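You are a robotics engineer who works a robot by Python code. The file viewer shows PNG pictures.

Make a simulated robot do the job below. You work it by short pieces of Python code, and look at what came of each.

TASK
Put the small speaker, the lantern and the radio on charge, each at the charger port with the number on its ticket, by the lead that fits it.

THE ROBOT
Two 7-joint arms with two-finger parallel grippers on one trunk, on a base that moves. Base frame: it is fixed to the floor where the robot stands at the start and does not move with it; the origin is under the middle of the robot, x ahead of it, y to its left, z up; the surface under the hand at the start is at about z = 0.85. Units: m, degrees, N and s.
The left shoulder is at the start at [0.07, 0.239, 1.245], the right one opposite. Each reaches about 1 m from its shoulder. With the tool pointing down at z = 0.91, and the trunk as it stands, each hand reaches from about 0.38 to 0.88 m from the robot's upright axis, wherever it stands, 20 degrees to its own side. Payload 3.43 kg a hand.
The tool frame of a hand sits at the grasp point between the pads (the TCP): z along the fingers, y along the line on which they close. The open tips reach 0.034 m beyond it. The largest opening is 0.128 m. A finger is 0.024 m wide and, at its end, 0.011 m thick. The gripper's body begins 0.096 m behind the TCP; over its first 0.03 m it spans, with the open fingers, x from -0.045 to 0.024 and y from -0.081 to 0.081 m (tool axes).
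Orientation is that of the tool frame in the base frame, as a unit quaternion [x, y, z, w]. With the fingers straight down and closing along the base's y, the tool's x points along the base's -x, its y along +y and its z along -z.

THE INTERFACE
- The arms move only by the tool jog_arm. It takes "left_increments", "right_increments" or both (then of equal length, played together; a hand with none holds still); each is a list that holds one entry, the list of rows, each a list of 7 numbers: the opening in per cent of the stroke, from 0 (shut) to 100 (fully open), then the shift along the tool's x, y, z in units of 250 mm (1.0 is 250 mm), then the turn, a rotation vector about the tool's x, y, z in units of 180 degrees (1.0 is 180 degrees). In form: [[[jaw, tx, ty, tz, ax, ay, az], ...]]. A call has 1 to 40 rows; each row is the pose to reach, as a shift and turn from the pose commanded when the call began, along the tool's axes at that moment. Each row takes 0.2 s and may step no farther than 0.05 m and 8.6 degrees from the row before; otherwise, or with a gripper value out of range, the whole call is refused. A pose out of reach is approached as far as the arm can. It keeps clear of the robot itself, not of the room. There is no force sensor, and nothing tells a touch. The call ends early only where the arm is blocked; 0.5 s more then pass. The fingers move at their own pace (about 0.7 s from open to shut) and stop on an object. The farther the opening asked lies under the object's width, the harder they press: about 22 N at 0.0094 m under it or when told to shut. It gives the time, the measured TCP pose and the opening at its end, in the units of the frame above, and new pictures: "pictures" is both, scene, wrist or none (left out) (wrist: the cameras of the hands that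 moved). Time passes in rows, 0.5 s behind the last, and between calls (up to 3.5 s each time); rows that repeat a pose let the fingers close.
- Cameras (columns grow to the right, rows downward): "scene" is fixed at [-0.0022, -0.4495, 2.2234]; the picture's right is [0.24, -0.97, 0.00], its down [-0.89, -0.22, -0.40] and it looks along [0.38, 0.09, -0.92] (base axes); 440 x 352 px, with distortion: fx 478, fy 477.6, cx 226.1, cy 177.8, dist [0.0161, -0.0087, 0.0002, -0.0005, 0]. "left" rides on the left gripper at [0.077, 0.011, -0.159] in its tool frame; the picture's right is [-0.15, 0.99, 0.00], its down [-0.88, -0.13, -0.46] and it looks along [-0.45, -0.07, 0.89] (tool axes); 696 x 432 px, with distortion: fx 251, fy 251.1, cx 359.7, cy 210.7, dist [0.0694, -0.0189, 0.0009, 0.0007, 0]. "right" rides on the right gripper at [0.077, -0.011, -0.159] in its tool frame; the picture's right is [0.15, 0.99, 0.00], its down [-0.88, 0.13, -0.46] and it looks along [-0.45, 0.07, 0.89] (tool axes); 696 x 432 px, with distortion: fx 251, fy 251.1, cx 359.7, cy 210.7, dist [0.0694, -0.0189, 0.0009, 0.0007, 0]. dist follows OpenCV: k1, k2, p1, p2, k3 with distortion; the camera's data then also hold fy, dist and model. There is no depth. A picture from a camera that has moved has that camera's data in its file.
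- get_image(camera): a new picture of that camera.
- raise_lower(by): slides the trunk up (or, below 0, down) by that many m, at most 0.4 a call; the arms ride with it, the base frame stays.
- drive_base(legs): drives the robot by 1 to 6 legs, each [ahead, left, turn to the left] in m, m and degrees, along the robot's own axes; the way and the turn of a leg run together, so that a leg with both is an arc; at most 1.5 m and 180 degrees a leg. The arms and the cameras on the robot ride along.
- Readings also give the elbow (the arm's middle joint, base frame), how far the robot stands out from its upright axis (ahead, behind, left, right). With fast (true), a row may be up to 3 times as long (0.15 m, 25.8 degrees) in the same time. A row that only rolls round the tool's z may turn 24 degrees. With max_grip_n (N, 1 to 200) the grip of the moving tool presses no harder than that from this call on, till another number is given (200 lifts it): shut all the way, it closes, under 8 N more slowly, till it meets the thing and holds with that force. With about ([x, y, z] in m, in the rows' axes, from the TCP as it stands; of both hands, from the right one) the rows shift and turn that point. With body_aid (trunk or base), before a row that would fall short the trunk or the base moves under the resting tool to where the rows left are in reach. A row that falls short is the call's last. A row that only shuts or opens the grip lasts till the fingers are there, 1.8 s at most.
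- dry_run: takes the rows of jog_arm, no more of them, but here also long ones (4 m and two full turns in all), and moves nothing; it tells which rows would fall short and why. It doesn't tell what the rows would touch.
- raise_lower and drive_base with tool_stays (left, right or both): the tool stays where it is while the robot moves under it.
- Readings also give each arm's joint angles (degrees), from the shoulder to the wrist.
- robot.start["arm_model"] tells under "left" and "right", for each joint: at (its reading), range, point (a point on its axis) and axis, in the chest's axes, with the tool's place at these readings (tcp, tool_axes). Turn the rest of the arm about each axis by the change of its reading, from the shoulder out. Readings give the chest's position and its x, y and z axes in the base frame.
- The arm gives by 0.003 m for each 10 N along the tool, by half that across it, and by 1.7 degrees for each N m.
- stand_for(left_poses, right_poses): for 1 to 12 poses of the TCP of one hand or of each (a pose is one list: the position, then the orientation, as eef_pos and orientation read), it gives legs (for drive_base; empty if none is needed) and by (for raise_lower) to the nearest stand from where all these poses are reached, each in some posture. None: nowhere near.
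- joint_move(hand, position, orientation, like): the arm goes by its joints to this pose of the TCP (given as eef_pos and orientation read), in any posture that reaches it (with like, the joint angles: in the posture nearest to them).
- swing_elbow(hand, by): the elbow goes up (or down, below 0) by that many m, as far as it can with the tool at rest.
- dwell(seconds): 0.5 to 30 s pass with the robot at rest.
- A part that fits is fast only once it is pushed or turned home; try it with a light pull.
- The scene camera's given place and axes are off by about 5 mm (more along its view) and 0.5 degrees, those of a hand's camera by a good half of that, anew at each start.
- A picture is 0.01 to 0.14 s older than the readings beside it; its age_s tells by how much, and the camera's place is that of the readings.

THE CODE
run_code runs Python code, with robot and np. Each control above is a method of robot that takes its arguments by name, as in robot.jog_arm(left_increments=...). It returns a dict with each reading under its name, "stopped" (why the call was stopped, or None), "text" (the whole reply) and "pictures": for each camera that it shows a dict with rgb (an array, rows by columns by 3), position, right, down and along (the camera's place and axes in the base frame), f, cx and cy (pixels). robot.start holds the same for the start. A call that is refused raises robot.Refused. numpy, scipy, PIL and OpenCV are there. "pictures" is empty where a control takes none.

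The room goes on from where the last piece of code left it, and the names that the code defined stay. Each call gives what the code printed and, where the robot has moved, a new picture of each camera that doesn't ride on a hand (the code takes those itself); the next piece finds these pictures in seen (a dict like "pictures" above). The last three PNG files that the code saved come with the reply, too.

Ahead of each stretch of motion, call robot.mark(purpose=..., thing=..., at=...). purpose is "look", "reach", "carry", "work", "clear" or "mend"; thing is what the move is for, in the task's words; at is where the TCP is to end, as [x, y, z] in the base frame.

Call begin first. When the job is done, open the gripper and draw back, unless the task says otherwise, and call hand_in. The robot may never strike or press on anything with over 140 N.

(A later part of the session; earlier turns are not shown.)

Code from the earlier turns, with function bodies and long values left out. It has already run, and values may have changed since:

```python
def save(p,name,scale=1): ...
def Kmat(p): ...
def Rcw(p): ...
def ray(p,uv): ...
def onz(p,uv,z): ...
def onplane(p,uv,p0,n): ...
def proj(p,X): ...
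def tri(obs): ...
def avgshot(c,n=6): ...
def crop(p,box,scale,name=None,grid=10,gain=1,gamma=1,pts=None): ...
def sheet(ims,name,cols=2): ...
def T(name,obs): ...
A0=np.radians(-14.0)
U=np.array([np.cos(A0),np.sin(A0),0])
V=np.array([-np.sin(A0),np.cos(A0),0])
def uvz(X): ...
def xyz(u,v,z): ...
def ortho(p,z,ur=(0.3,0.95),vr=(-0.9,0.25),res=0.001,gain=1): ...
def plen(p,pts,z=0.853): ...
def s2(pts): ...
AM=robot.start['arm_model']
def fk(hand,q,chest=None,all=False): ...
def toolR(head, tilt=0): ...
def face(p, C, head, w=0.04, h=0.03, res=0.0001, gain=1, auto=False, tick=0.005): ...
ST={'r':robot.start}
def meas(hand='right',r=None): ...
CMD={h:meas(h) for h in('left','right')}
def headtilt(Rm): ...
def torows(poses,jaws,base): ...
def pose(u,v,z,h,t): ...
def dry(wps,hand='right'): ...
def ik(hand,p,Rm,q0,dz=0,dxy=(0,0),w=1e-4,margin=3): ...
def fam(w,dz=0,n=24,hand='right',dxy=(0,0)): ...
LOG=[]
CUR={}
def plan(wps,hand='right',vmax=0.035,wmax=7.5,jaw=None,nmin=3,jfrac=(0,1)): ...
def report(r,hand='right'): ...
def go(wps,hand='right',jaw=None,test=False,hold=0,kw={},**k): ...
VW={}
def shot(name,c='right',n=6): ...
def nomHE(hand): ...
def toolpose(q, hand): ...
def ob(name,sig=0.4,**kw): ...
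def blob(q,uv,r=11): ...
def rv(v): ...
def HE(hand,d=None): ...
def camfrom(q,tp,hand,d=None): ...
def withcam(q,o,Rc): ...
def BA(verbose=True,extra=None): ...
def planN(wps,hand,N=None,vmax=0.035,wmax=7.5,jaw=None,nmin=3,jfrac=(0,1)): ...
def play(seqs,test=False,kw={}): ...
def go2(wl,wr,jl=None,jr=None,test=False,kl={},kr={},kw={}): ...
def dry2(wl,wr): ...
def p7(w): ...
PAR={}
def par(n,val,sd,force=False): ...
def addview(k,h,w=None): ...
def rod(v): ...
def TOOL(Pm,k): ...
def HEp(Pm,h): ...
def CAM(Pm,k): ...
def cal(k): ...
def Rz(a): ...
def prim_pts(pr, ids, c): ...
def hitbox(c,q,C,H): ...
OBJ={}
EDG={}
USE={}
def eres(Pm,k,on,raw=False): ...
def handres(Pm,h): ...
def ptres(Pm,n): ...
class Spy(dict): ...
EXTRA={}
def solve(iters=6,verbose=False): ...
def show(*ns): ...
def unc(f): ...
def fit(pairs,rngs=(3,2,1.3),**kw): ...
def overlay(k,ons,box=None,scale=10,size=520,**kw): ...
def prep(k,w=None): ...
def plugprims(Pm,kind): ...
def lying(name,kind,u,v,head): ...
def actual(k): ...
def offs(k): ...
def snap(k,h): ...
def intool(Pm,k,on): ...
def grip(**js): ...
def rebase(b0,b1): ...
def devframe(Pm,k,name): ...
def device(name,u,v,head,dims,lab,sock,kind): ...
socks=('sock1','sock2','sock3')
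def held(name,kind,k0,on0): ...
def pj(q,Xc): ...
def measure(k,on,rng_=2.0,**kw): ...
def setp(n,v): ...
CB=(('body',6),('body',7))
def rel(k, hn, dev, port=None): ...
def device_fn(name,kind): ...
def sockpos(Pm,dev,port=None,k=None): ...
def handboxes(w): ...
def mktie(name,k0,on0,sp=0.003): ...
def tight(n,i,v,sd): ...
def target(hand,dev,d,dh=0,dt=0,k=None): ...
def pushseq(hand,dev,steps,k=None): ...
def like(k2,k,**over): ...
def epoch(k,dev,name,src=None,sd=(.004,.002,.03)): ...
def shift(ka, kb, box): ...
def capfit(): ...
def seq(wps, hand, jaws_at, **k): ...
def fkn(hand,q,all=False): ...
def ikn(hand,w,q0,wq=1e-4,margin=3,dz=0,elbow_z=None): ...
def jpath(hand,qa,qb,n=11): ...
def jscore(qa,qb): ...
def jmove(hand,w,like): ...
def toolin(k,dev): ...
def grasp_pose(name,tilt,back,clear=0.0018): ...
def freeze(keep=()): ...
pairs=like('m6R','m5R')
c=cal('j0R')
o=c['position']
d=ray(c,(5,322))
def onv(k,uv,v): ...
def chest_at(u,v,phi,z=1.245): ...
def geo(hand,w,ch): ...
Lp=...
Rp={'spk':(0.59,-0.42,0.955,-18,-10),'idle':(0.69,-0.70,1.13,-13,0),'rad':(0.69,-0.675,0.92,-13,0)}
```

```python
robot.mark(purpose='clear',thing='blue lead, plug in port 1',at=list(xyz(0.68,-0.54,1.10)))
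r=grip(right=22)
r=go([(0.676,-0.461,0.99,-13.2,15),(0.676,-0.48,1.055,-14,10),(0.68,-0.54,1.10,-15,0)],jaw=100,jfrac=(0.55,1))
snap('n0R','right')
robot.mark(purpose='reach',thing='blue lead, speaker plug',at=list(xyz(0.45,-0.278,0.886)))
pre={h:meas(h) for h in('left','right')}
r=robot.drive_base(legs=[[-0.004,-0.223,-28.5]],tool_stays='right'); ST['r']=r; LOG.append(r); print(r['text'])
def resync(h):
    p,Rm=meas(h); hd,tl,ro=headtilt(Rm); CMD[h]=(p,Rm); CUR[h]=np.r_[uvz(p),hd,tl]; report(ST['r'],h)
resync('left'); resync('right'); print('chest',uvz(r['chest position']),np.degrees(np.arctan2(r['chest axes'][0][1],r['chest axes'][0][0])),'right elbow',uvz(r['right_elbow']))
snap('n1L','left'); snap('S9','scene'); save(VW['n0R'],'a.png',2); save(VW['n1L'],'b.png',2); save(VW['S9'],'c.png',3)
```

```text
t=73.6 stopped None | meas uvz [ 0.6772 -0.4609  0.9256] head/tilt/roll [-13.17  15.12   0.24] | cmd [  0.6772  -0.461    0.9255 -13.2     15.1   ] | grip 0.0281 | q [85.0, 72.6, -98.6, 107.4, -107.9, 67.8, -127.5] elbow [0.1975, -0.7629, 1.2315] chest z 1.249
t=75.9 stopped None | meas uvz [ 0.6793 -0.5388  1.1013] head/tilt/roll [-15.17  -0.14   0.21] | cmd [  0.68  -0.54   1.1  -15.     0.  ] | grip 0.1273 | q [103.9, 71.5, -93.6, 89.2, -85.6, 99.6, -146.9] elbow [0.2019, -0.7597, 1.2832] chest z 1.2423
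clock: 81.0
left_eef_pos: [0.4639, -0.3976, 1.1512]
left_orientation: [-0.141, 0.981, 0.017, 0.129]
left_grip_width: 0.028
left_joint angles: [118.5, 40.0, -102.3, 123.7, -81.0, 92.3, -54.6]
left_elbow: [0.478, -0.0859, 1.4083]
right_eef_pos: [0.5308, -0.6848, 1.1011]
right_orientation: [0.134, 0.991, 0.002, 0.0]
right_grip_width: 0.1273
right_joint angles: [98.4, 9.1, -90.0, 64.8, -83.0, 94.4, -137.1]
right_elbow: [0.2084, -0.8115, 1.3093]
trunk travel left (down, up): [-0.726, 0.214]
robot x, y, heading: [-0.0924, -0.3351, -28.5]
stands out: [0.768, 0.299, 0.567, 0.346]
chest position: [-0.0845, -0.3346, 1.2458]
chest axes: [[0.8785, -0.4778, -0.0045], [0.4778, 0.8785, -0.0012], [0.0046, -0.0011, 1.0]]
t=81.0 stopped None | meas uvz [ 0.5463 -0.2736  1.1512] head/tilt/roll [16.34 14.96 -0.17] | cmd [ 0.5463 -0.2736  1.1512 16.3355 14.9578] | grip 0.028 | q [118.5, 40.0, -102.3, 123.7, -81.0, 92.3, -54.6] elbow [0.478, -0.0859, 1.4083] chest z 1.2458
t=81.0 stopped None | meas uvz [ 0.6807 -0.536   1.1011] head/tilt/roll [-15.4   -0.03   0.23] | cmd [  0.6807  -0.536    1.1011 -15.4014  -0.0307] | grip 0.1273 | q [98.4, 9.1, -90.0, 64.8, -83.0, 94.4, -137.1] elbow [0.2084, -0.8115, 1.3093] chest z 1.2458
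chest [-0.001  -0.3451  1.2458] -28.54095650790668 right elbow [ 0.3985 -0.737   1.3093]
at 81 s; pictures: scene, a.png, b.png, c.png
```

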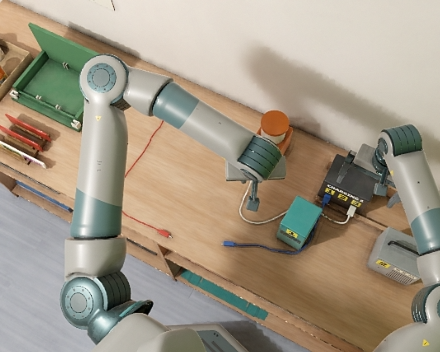

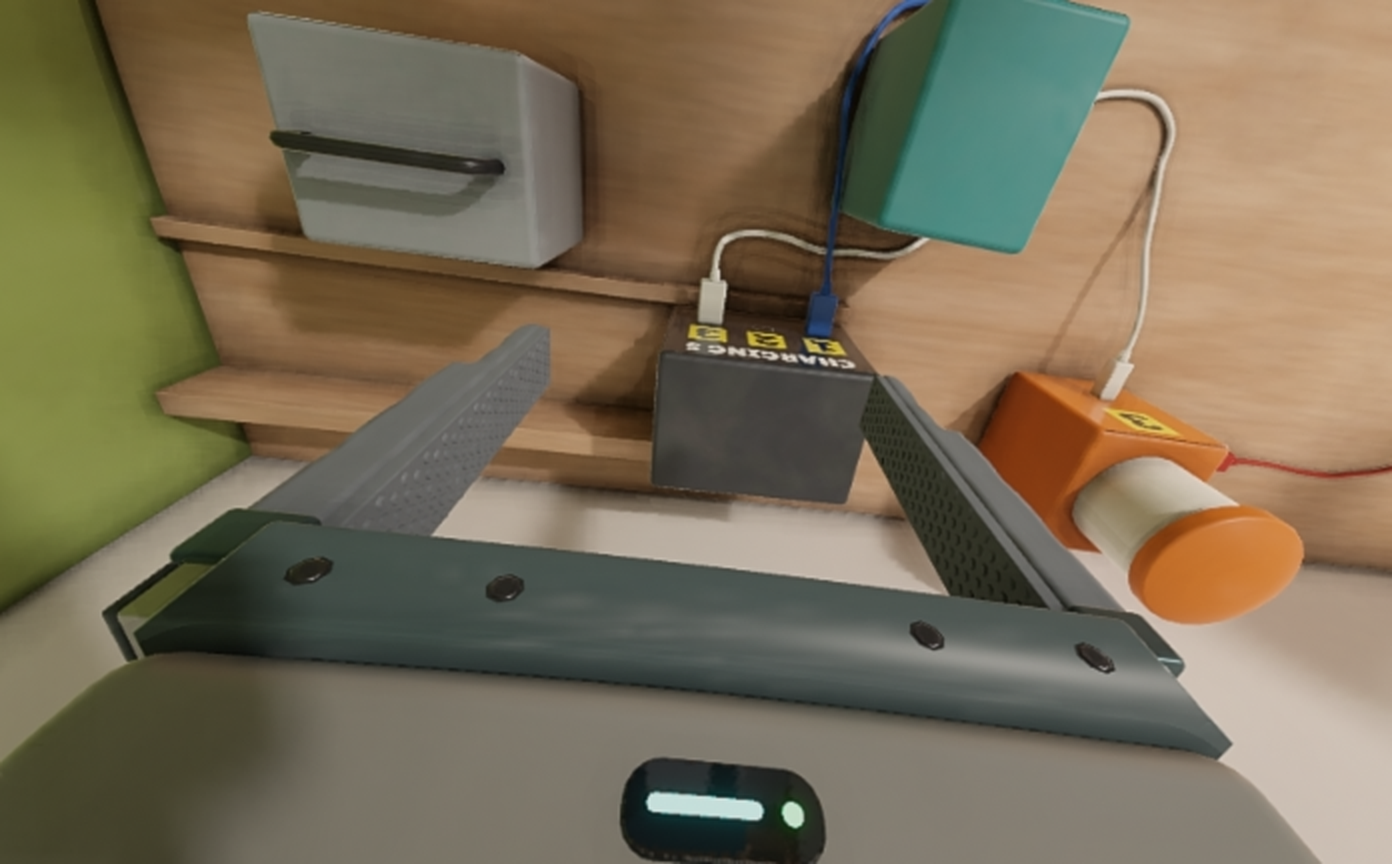

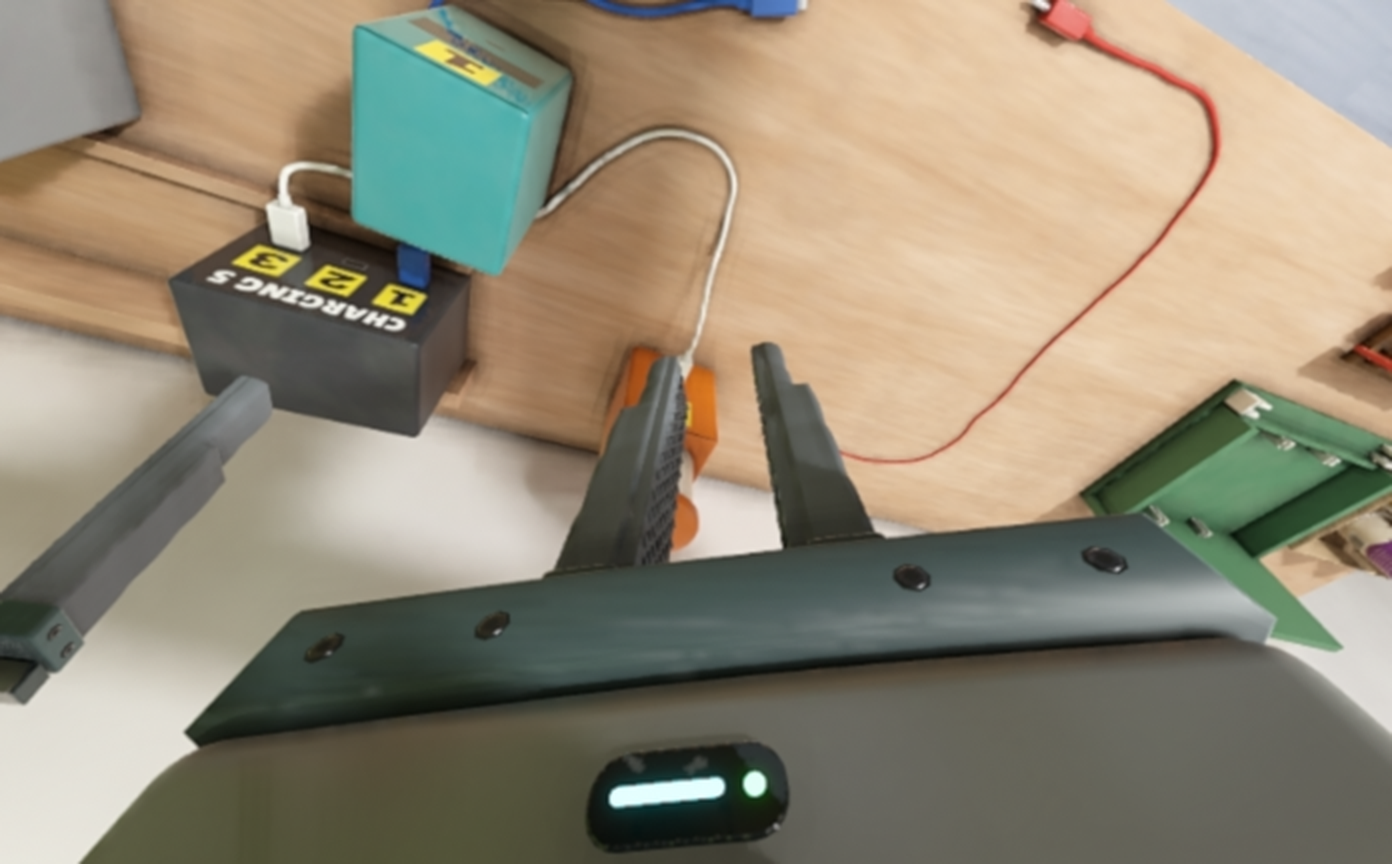

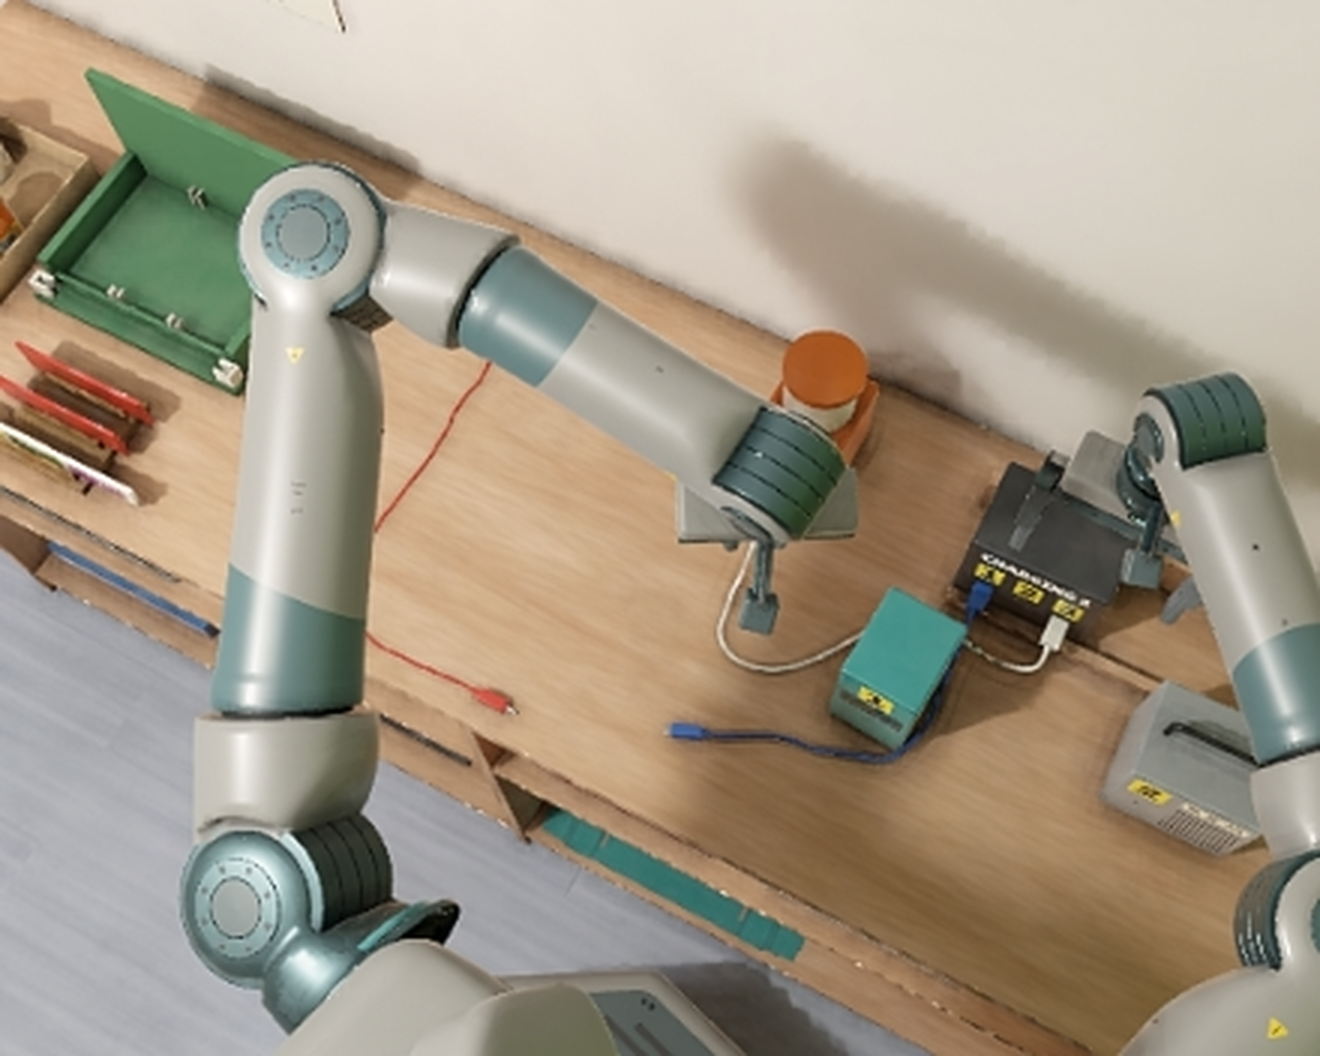

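```python
lying('bD2','C',0.437,-0.2495,100)
g=grasp_pose('bD2',20,0.028); print(g)
r=go([(0.47,-0.272,1.05,75,18),(g[0],g[1],0.955,g[3],20)],hand='left',jaw=21)
snap('bD1','left'); save(VW['bD1'],'a.png',2)
overlay('bD1',['bD2'],(320,85,400,165),10).save('b.png')
```

```text
[  0.4484  -0.2751   0.8871 100.      20.    ]
t=84.4 stopped None | meas uvz [ 0.4493 -0.2756  0.9551] head/tilt/roll [100.21  19.94   0.02] | cmd [  0.4484  -0.2751   0.955  100.      20.    ] | grip 0.0269 | q [103.1, 29.7, -118.1, 124.7, -79.8, 81.4, 37.9] elbow [0.5081, -0.1739, 1.316] chest z 1.245
at 84 s; pictures: scene, a.png, b.png
```

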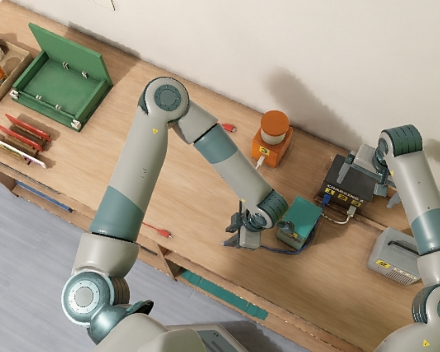

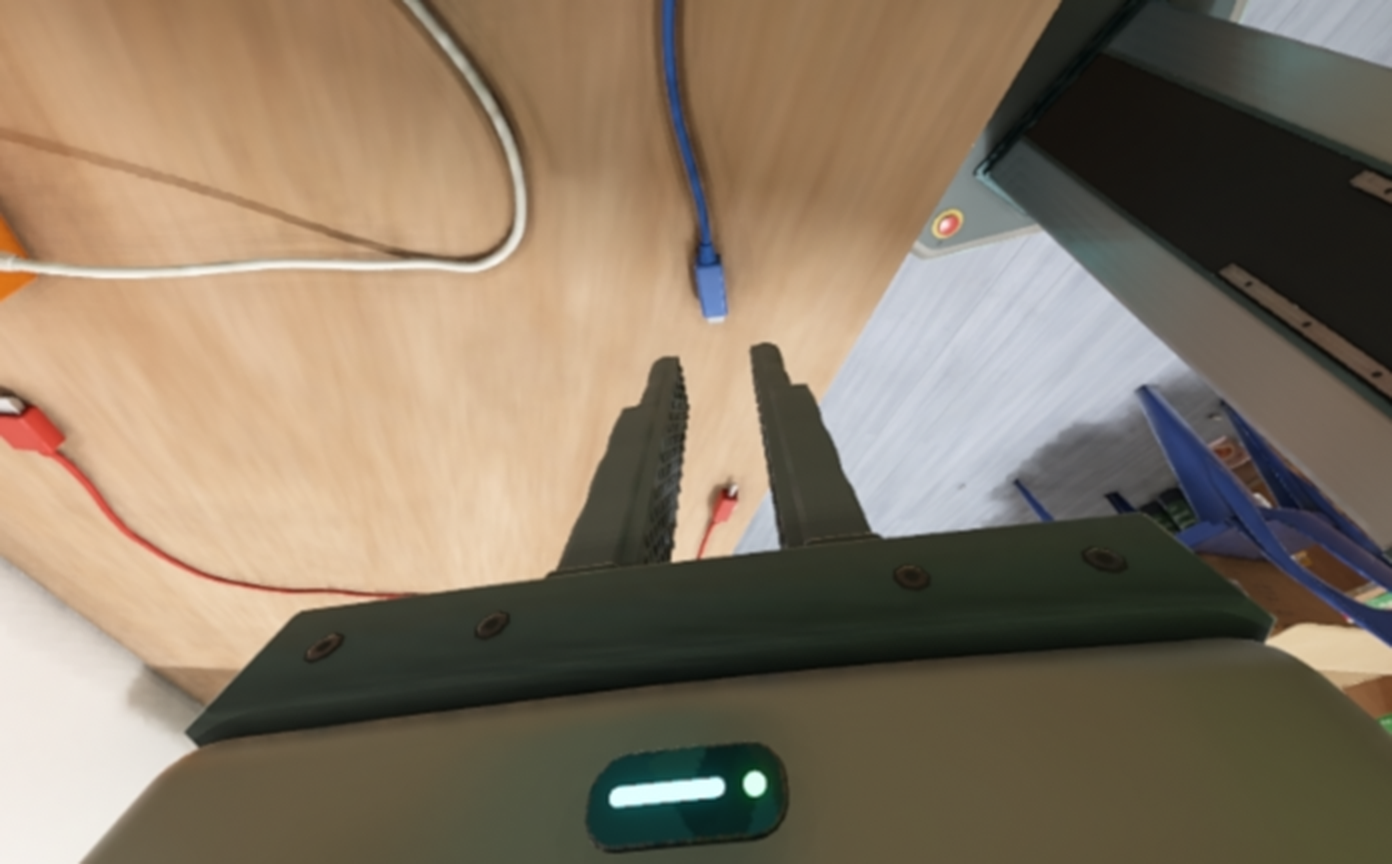

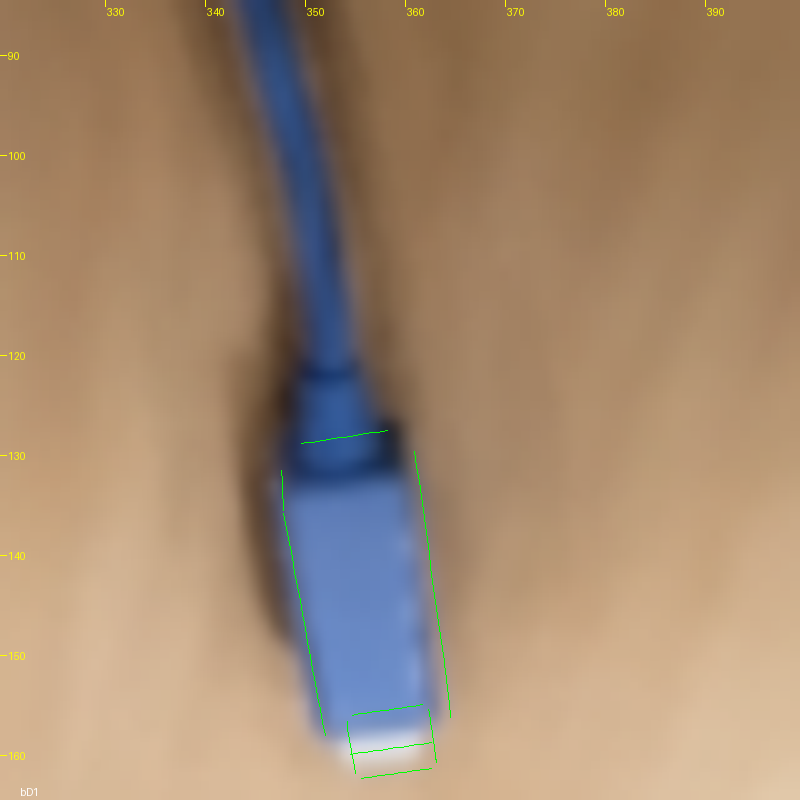

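```python
for a in [a for a in EDG if a[0] in('m3R','m4R','m5R','m6R','i8R')]: del EDG[a]
USE['bD1','rD']=((('tip',0),('tip',1)),())
USE['n1L','spk']=(('sock','lab'),()); USE['n1L','chg']=(CB+socks,('spk',)); epoch('n1L','chg','p_chg4')
USE['n0R','spk']=(('sock','lab'),()); USE['n0R','chg']=(CB+socks,('spk',)); epoch('n0R','chg','p_chg4'); USE['n0R','rad']=(('sock','lab'),())
fit([('bD1','bD2'),('bD1','rD'),('n1L','spk'),('n1L','chg'),('n0R','spk'),('n0R','chg'),('n0R','rad')],(3,2,1.2)); show('p_bD2','p_spk','p_chg4','dC'); o=offs('bD1'); print(o)
g=grasp_pose('bD2',20,0.028); gc=g-o*np.array([1,1,1,1,0]); print(g,gc)
r=go([tuple(gc)],hand='left',jaw=20,vmax=0.02)
snap('bD2v','left'); USE['bD2v','rD']=USE['bD1','rD']
fit([('bD2v','bD2'),('bD2v','rD')],(3,2,1.2)); print(offs('bD2v'),unc(lambda Pm:intool(Pm,'bD2v','bD2')))
sheet([overlay('bD2v',['bD2'],(325,155,395,225),10),crop(VW['bD2v'],(325,155,395,225),10)],'a.png')
```

```text
cost 2613.2 n 7993 iters 1
{('bD1', 'bD2'): (43, 0.09), ('bD1', 'rD'): (19, 0.17), ('n1L', 'spk'): (136, 0.12), ('n1L', 'chg'): (254, 0.19), ('n0R', 'spk'): (106, 0.2), ('n0R', 'chg'): (189, 0.2), ('n0R', 'rad'): (107, 0.14)}
p_bD2 [ 437.45 -250.66 1729.7 ] sd [0.32 0.42 8.03]
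p_spk [ 525.46 -416.21 -311.57] sd [0.16 0.15 0.7 ]
p_chg4 [ 706.02 -500.23 -232.51] sd [0.21 0.17 1.  ]
dC [30.14 13.09 12.08  5.7   8.64  2.77] sd [0.08 0.05 0.06 0.11 0.16 0.26]
[-0.0007  0.0001 -0.0001  0.2334 -0.0774]
[ 0.4484 -0.2764  0.8871 99.1046 20.    ] [ 0.4491 -0.2765  0.8872 98.8712 20.    ]
t=86.0 stopped None | meas uvz [ 0.4497 -0.2766  0.8872] head/tilt/roll [98.88 20.25 -0.1 ] | cmd [ 0.4491 -0.2765  0.8872 98.8712 20.    ] | grip 0.0269 | q [96.0, 27.5, -121.9, 121.3, -87.8, 78.1, 37.9] elbow [0.5129, -0.1914, 1.2715] chest z 1.2495
cost 2631.4 n 8035 iters 2
{('bD2v', 'bD2'): (42, 0.2)}
[ 0.0001  0.0005 -0.0002 -0.0126  0.2588] (array([-0.0152,  0.0007,  0.0394]), array([0.0003, 0.0001, 0.0006]))
at 86 s; pictures: scene, a.png
```

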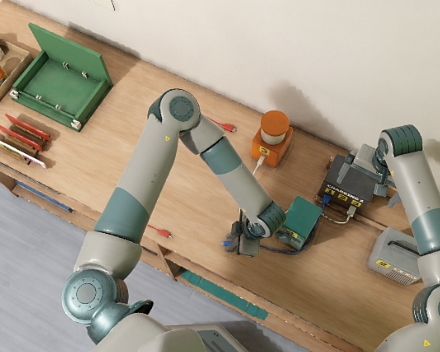

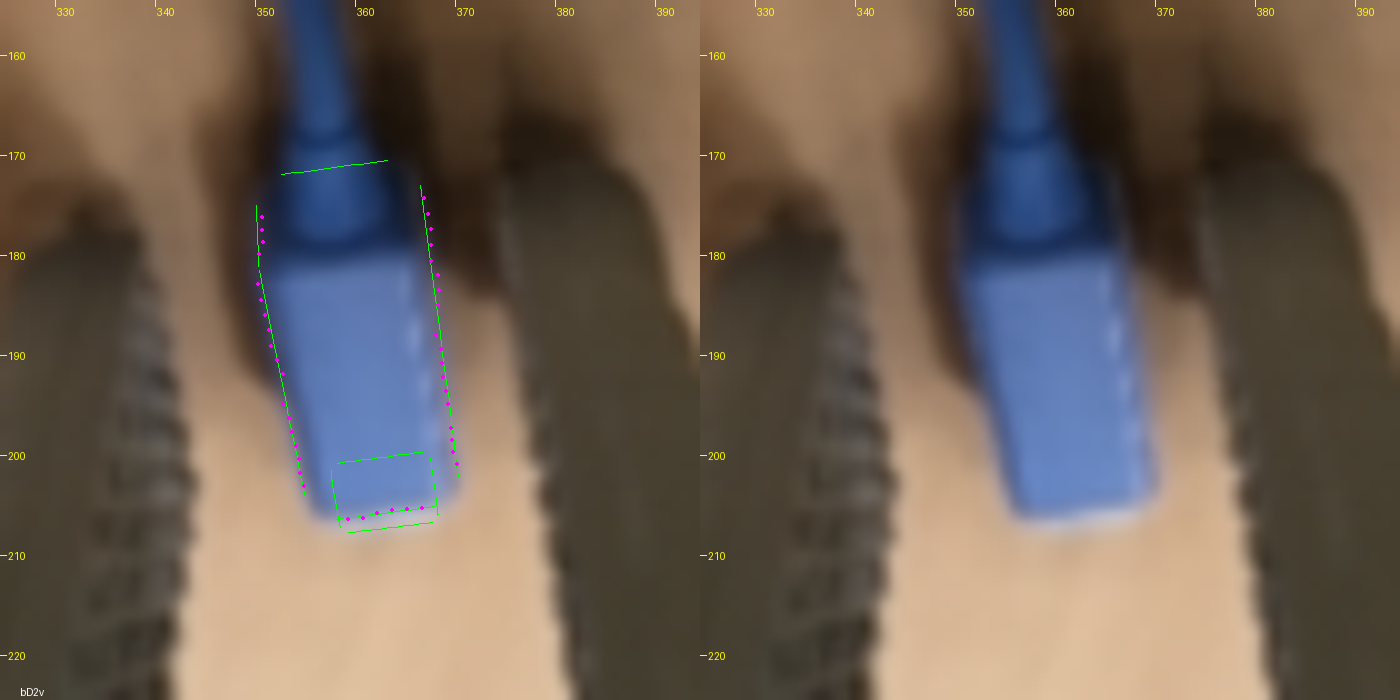

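```python
r=grip(left=0)
snap('bD3v','left')
par('edge',[0.3495,0.0],[.005,.02])
def edgeobj(Pm,k):
    u0,s=Pm['edge']; pr={'e%d'%i:('line',[u0+s*v,v,0],[u0+s*(v+.1),v+.1,0]) for i,v in enumerate(np.arange(-0.6,0.2,0.1))}
    return np.array([0,0,Pm['ztab'][0]]),Rz(A0),pr
OBJ['edge']=edgeobj
ev=[(k,'edge') for k in('R0','wA1','wA2','wA3','wD1','wD2','c1R','c2R','n1L','bD1','bD2v','bA1')]
par('p_lanG',PAR['p_lanF'],[.0005,.0005,.003])
USE['bD1','rA']=((),()); USE['bD2v','rA']=((),())
fit(ev+[('bD1','rA'),('bD2v','rA')],(4,2.5,1.5,1.2)); show('edge','ztab'); print(offs('bD2v'),unc(lambda Pm:intool(Pm,'bD2v','bD2')))
held('hbD','C','bD2v','bD2'); mktie('hbD','bD2v','bD2'); solve(3)
overlay('bD2v',['edge','rA','rD'],(0,0,696,330),2).save('a.png')
sheet([overlay('bD3v',['hbD'],(325,155,395,225),10),crop(VW['bD3v'],(325,155,395,225),10)],'b.png')
```

```text
t=86.5 stopped None | meas uvz [ 0.45   -0.2768  0.8872] head/tilt/roll [98.75 20.27  0.08] | cmd [ 0.4491 -0.2765  0.8872 98.8712 20.    ] | grip 0.0121 | q [95.9, 27.5, -121.9, 121.2, -87.7, 78.1, 37.8] elbow [0.5129, -0.1914, 1.2715] chest z 1.2495
cost 2870.1 n 8953 iters 1
{('R0', 'edge'): (139, 0.1), ('wA1', 'edge'): (158, 0.11), ('wA2', 'edge'): (145, 0.1), ('wD1', 'edge'): (114, 0.16), ('wD2', 'edge'): (88, 0.13), ('c1R', 'edge'): (52, 0.11), ('c2R', 'edge'): (21, 0.05), ('n1L', 'edge'): (51, 0.1), ('bD1', 'edge'): (66, 0.21), ('bD2v', 'edge'): (48, 0.14), ('bA1', 'edge'): (2, 0.06), ('bD1', 'rA'): (34, 0.11)}
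edge [350.    -9.21] sd [0.23 0.53]
ztab [849.3] sd [0.32]
[ 0.0002 -0.0001  0.0002  0.0333  0.3015] (array([-0.0154,  0.0007,  0.0399]), array([0.0003, 0.0001, 0.0005]))
at 87 s; pictures: scene, a.png, b.png
```

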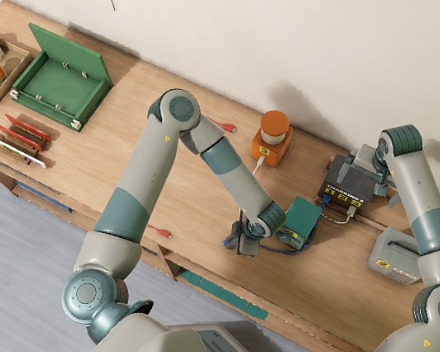

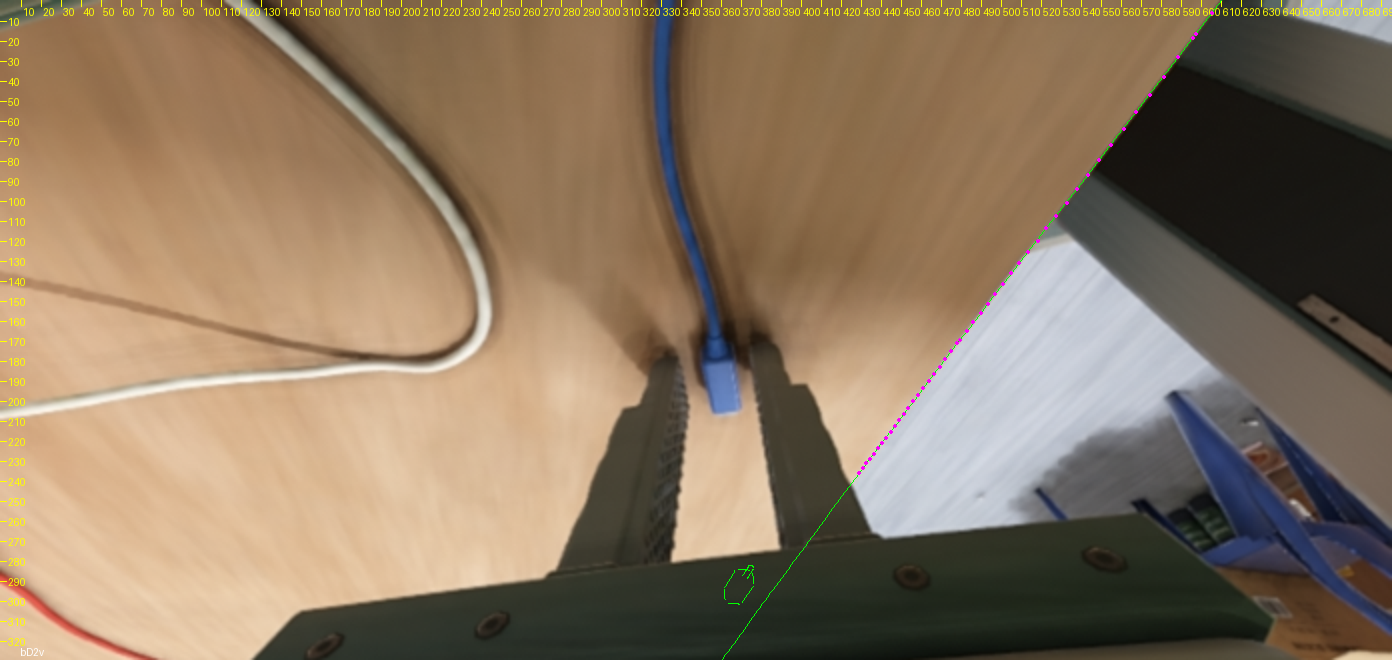

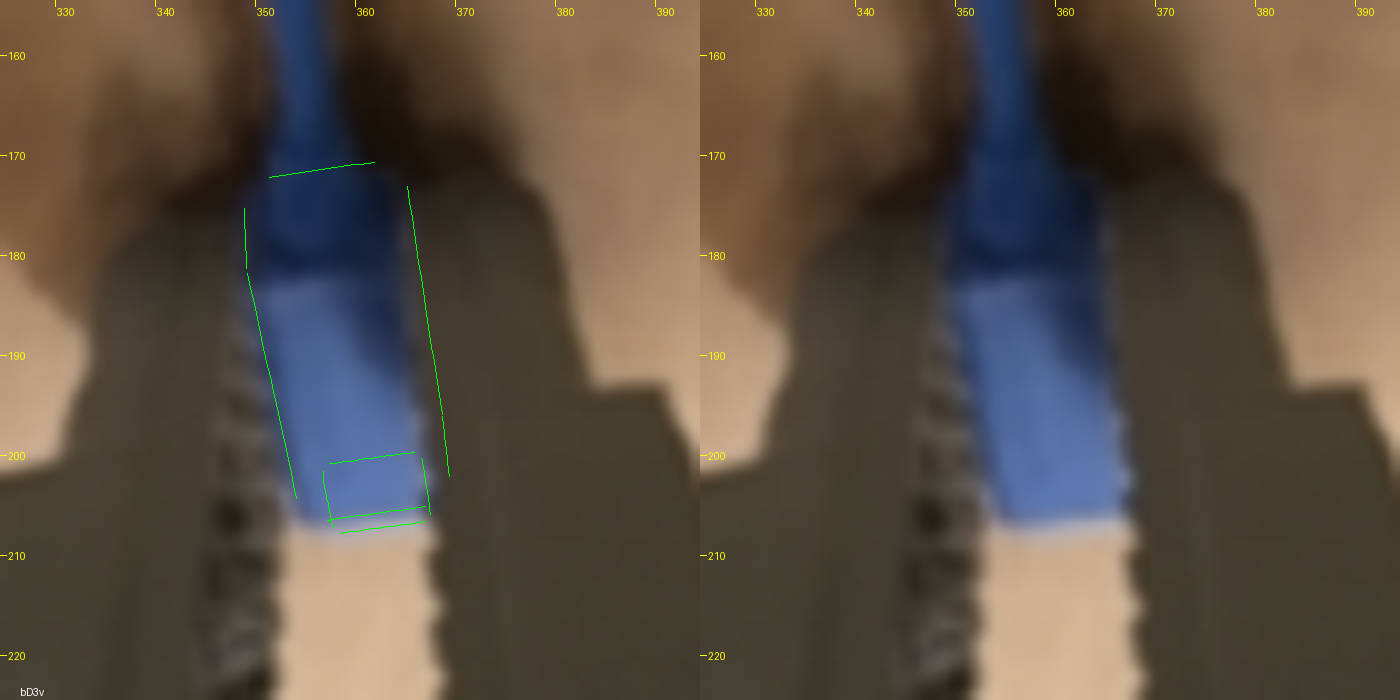

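```python
print('background',shift('bD2v','bD3v',(180,100,260,200)),shift('bD2v','bD3v',(440,100,560,200)))
robot.mark(purpose='carry',thing='blue lead, to the speaker',at=list(xyz(0.469,-0.4124,0.925)))
wl=[(0.446,-0.282,0.915,93,20),(0.428,-0.345,0.932,45,20),(0.44,-0.40,0.929,3,20),(0.469,-0.4124,0.9245,-17.85,21)]
wr=[(0.63,-0.455,1.065,-17.5,-9),(0.612,-0.423,1.025,-17.85,-14),(0.595,-0.4209,0.948,-17.85,-15)]
for w in wr: print(np.round(geo('right',w,ST['r']),3))
r=go2(wl,wr,jr=100)
if r:
    snap('s1L','left'); snap('s1R','right'); snap('S10','scene'); save(VW['s1L'],'a.png',2); save(VW['s1R'],'b.png',2); save(VW['S10'],'c.png',3)
```

```text
background (array([0.43, 0.44], dtype=float32), 0.944) (array([-0.03,  0.2 ], dtype=float32), 0.996)
[ 0.678 -1.464 -0.689]
[ 0.685 -4.98  -0.664]
[ 0.677 -4.089 -0.67 ]
t=91.4 stopped None | meas uvz [ 0.4692 -0.4127  0.9243] head/tilt/roll [-17.9   21.     0.04] | cmd [  0.469   -0.4124   0.9245 -17.85    21.    ] | grip 0.0121 | q [104.8, 11.9, -124.9, 130.3, -117.3, 70.7, -44.6] elbow [0.48, -0.3001, 1.3379] chest z 1.2452
t=91.4 stopped None | meas uvz [ 0.5956 -0.423   0.9495] head/tilt/roll [-17.51 -14.98  -0.1 ] | cmd [  0.595   -0.4209   0.948  -17.85   -15.    ] | grip 0.1273 | q [85.7, 0.3, -93.8, 67.4, -80.3, 93.1, -123.7] elbow [0.2452, -0.7553, 1.2107] chest z 1.2452
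at 91 s; pictures: scene, a.png, b.png, c.png
```

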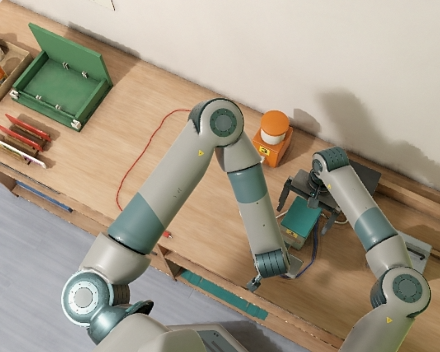

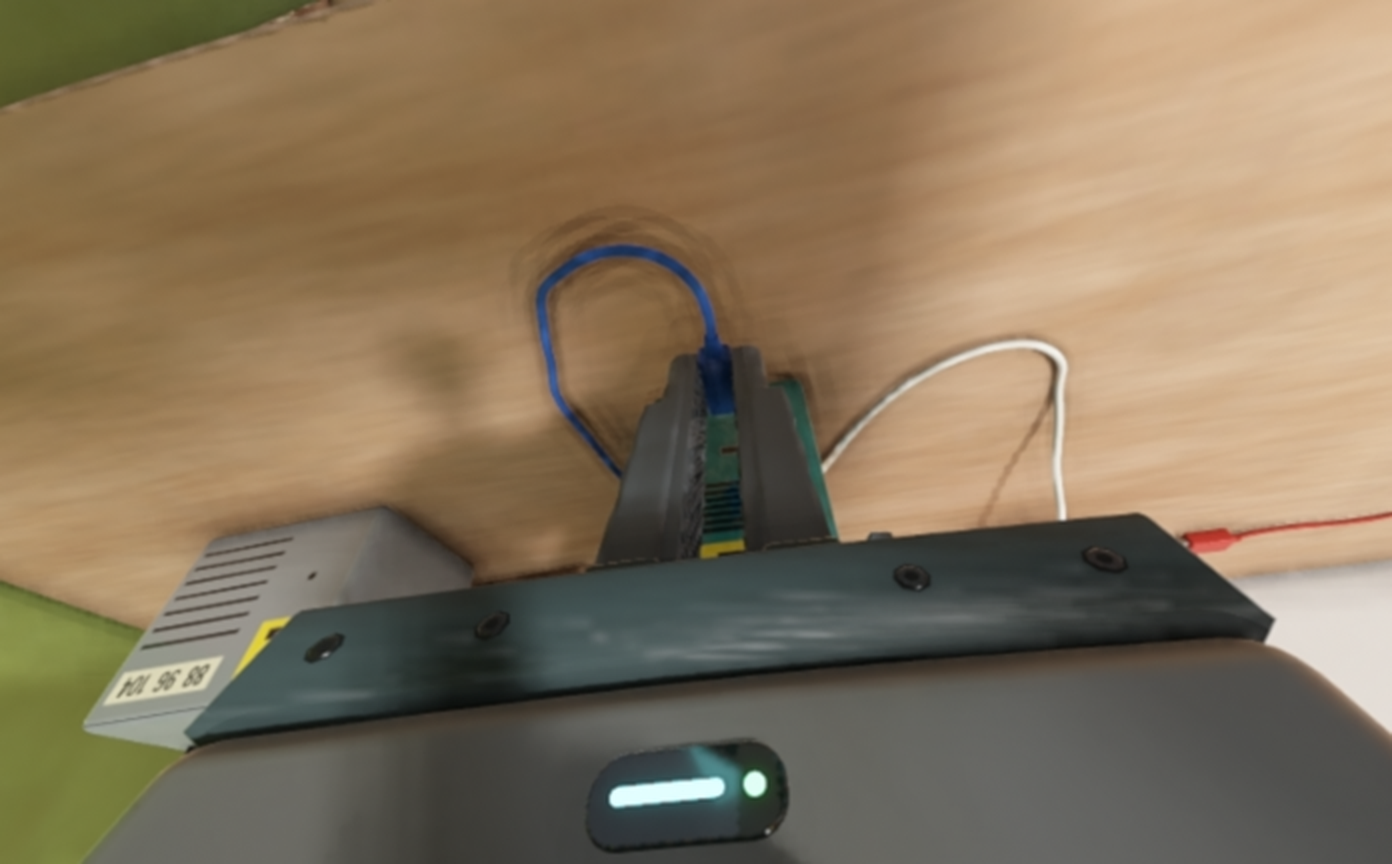

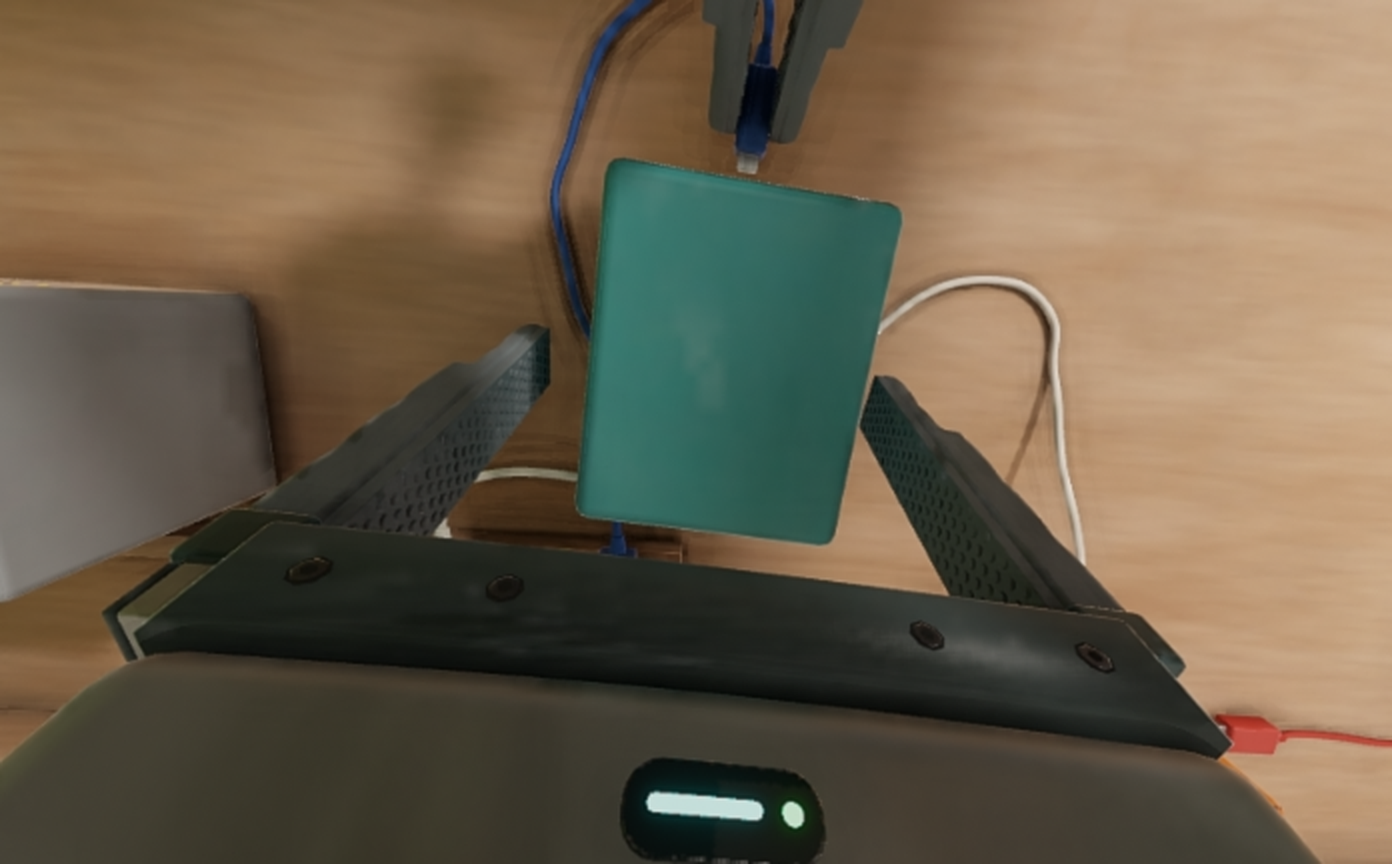

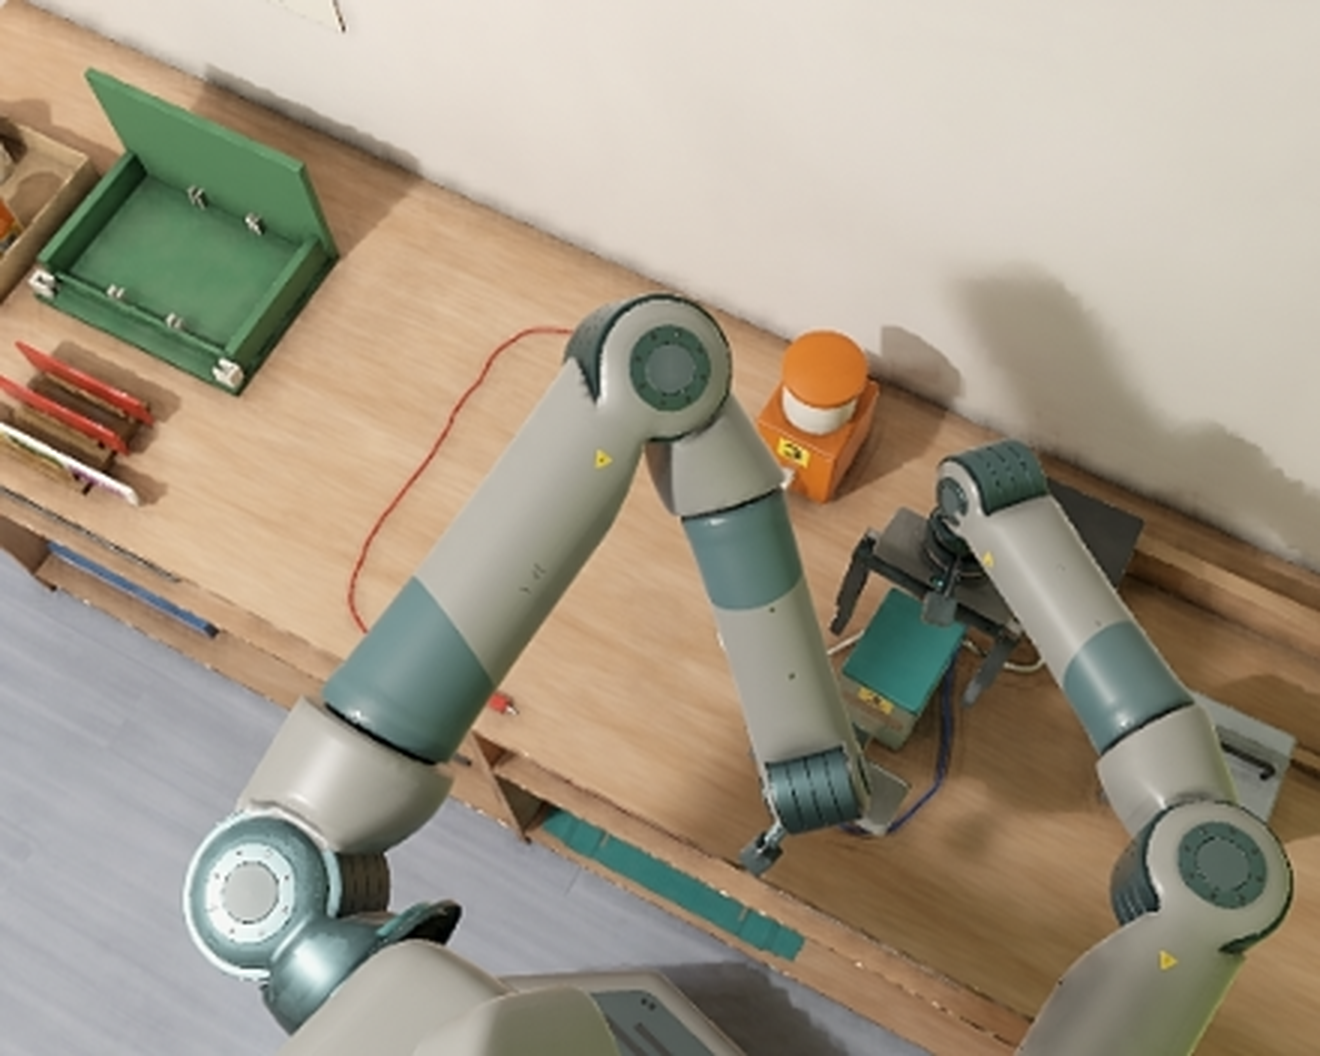

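```python
import inspect
print([k for k in VW.keys()][-12:])
print(list(OBJ.keys()))
print(list(PAR.keys()))
print(list(EXTRA.keys()))
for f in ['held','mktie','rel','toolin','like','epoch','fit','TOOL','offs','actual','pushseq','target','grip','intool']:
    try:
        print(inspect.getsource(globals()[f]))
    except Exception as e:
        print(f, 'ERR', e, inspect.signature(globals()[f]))
```

```text
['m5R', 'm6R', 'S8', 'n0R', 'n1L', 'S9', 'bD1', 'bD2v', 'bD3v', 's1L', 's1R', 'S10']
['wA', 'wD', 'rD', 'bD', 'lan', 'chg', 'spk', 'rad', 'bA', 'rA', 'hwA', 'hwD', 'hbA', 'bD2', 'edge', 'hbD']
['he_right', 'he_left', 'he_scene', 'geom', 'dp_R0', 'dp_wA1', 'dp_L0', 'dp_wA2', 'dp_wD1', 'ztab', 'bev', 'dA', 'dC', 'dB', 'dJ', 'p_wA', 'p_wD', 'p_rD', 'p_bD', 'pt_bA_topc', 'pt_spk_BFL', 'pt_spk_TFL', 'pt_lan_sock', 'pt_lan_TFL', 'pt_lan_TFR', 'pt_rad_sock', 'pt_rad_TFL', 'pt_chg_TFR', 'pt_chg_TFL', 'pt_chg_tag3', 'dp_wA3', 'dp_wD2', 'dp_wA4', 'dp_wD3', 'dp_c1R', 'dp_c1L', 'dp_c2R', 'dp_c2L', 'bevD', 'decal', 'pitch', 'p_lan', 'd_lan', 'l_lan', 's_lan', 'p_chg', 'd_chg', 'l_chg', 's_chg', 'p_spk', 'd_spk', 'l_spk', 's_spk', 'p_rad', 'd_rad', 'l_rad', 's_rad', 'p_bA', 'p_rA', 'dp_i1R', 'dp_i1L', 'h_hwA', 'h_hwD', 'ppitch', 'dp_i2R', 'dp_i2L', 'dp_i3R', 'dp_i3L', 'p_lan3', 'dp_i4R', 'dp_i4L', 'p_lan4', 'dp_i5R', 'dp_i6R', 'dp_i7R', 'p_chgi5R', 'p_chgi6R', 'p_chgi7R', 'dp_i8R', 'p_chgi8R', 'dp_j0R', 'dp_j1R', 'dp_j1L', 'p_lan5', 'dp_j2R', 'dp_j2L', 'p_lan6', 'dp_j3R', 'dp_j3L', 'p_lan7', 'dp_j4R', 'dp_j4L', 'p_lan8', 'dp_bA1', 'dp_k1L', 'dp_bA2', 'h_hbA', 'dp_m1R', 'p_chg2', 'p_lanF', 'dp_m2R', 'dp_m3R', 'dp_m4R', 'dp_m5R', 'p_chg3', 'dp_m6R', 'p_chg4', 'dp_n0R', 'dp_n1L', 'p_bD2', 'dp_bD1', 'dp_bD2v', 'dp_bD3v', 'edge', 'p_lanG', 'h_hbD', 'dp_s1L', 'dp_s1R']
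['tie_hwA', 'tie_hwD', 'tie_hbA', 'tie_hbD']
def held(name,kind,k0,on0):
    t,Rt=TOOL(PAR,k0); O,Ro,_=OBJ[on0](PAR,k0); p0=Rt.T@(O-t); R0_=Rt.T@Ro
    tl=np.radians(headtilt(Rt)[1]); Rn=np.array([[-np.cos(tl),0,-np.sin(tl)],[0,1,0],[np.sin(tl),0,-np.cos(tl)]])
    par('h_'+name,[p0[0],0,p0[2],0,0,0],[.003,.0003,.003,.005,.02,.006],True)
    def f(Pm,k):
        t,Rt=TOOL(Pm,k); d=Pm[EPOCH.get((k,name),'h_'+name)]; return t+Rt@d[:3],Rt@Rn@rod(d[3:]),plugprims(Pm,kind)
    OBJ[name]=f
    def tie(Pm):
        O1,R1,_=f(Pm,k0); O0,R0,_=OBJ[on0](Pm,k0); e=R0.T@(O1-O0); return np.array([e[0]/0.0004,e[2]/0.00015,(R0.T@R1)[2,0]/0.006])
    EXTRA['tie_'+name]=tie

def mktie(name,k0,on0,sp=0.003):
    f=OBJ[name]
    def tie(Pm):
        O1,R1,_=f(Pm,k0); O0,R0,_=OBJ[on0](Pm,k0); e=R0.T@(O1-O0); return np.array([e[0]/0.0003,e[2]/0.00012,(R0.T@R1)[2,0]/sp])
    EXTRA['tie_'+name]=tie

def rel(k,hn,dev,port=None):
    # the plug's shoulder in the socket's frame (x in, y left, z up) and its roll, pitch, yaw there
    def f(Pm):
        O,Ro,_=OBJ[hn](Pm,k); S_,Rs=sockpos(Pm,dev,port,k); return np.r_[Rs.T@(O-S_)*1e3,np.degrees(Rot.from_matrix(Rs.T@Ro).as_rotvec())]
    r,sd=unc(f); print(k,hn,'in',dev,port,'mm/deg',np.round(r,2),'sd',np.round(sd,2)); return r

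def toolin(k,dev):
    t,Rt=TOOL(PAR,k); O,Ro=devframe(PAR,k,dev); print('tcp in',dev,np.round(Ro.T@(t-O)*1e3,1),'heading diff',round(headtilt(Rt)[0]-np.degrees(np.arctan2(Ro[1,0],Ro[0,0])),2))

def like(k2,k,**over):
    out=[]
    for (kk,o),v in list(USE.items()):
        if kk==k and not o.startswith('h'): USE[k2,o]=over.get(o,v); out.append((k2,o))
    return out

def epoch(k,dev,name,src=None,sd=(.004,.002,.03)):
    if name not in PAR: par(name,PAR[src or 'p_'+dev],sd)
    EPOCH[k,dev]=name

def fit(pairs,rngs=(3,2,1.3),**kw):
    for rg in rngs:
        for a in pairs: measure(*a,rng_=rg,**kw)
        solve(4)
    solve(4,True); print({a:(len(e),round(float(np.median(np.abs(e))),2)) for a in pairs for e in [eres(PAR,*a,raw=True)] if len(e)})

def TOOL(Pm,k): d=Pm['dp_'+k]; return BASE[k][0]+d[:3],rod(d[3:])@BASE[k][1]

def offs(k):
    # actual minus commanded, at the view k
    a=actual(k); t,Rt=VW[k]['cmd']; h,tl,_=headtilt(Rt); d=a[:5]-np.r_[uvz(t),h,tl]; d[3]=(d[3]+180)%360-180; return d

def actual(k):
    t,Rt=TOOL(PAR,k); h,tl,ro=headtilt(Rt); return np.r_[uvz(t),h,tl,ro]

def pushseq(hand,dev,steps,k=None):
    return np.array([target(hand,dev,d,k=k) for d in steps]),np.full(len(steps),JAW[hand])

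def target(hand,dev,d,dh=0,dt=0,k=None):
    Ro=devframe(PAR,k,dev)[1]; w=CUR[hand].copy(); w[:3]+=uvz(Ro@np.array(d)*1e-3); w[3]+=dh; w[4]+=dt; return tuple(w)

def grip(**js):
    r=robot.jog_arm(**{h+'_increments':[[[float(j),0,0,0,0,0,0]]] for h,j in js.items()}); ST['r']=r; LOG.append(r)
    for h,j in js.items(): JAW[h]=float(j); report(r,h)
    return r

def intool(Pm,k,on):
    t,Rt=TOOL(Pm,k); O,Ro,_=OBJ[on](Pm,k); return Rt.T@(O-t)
at 91 s; pictures: none, as the robot has not moved
```

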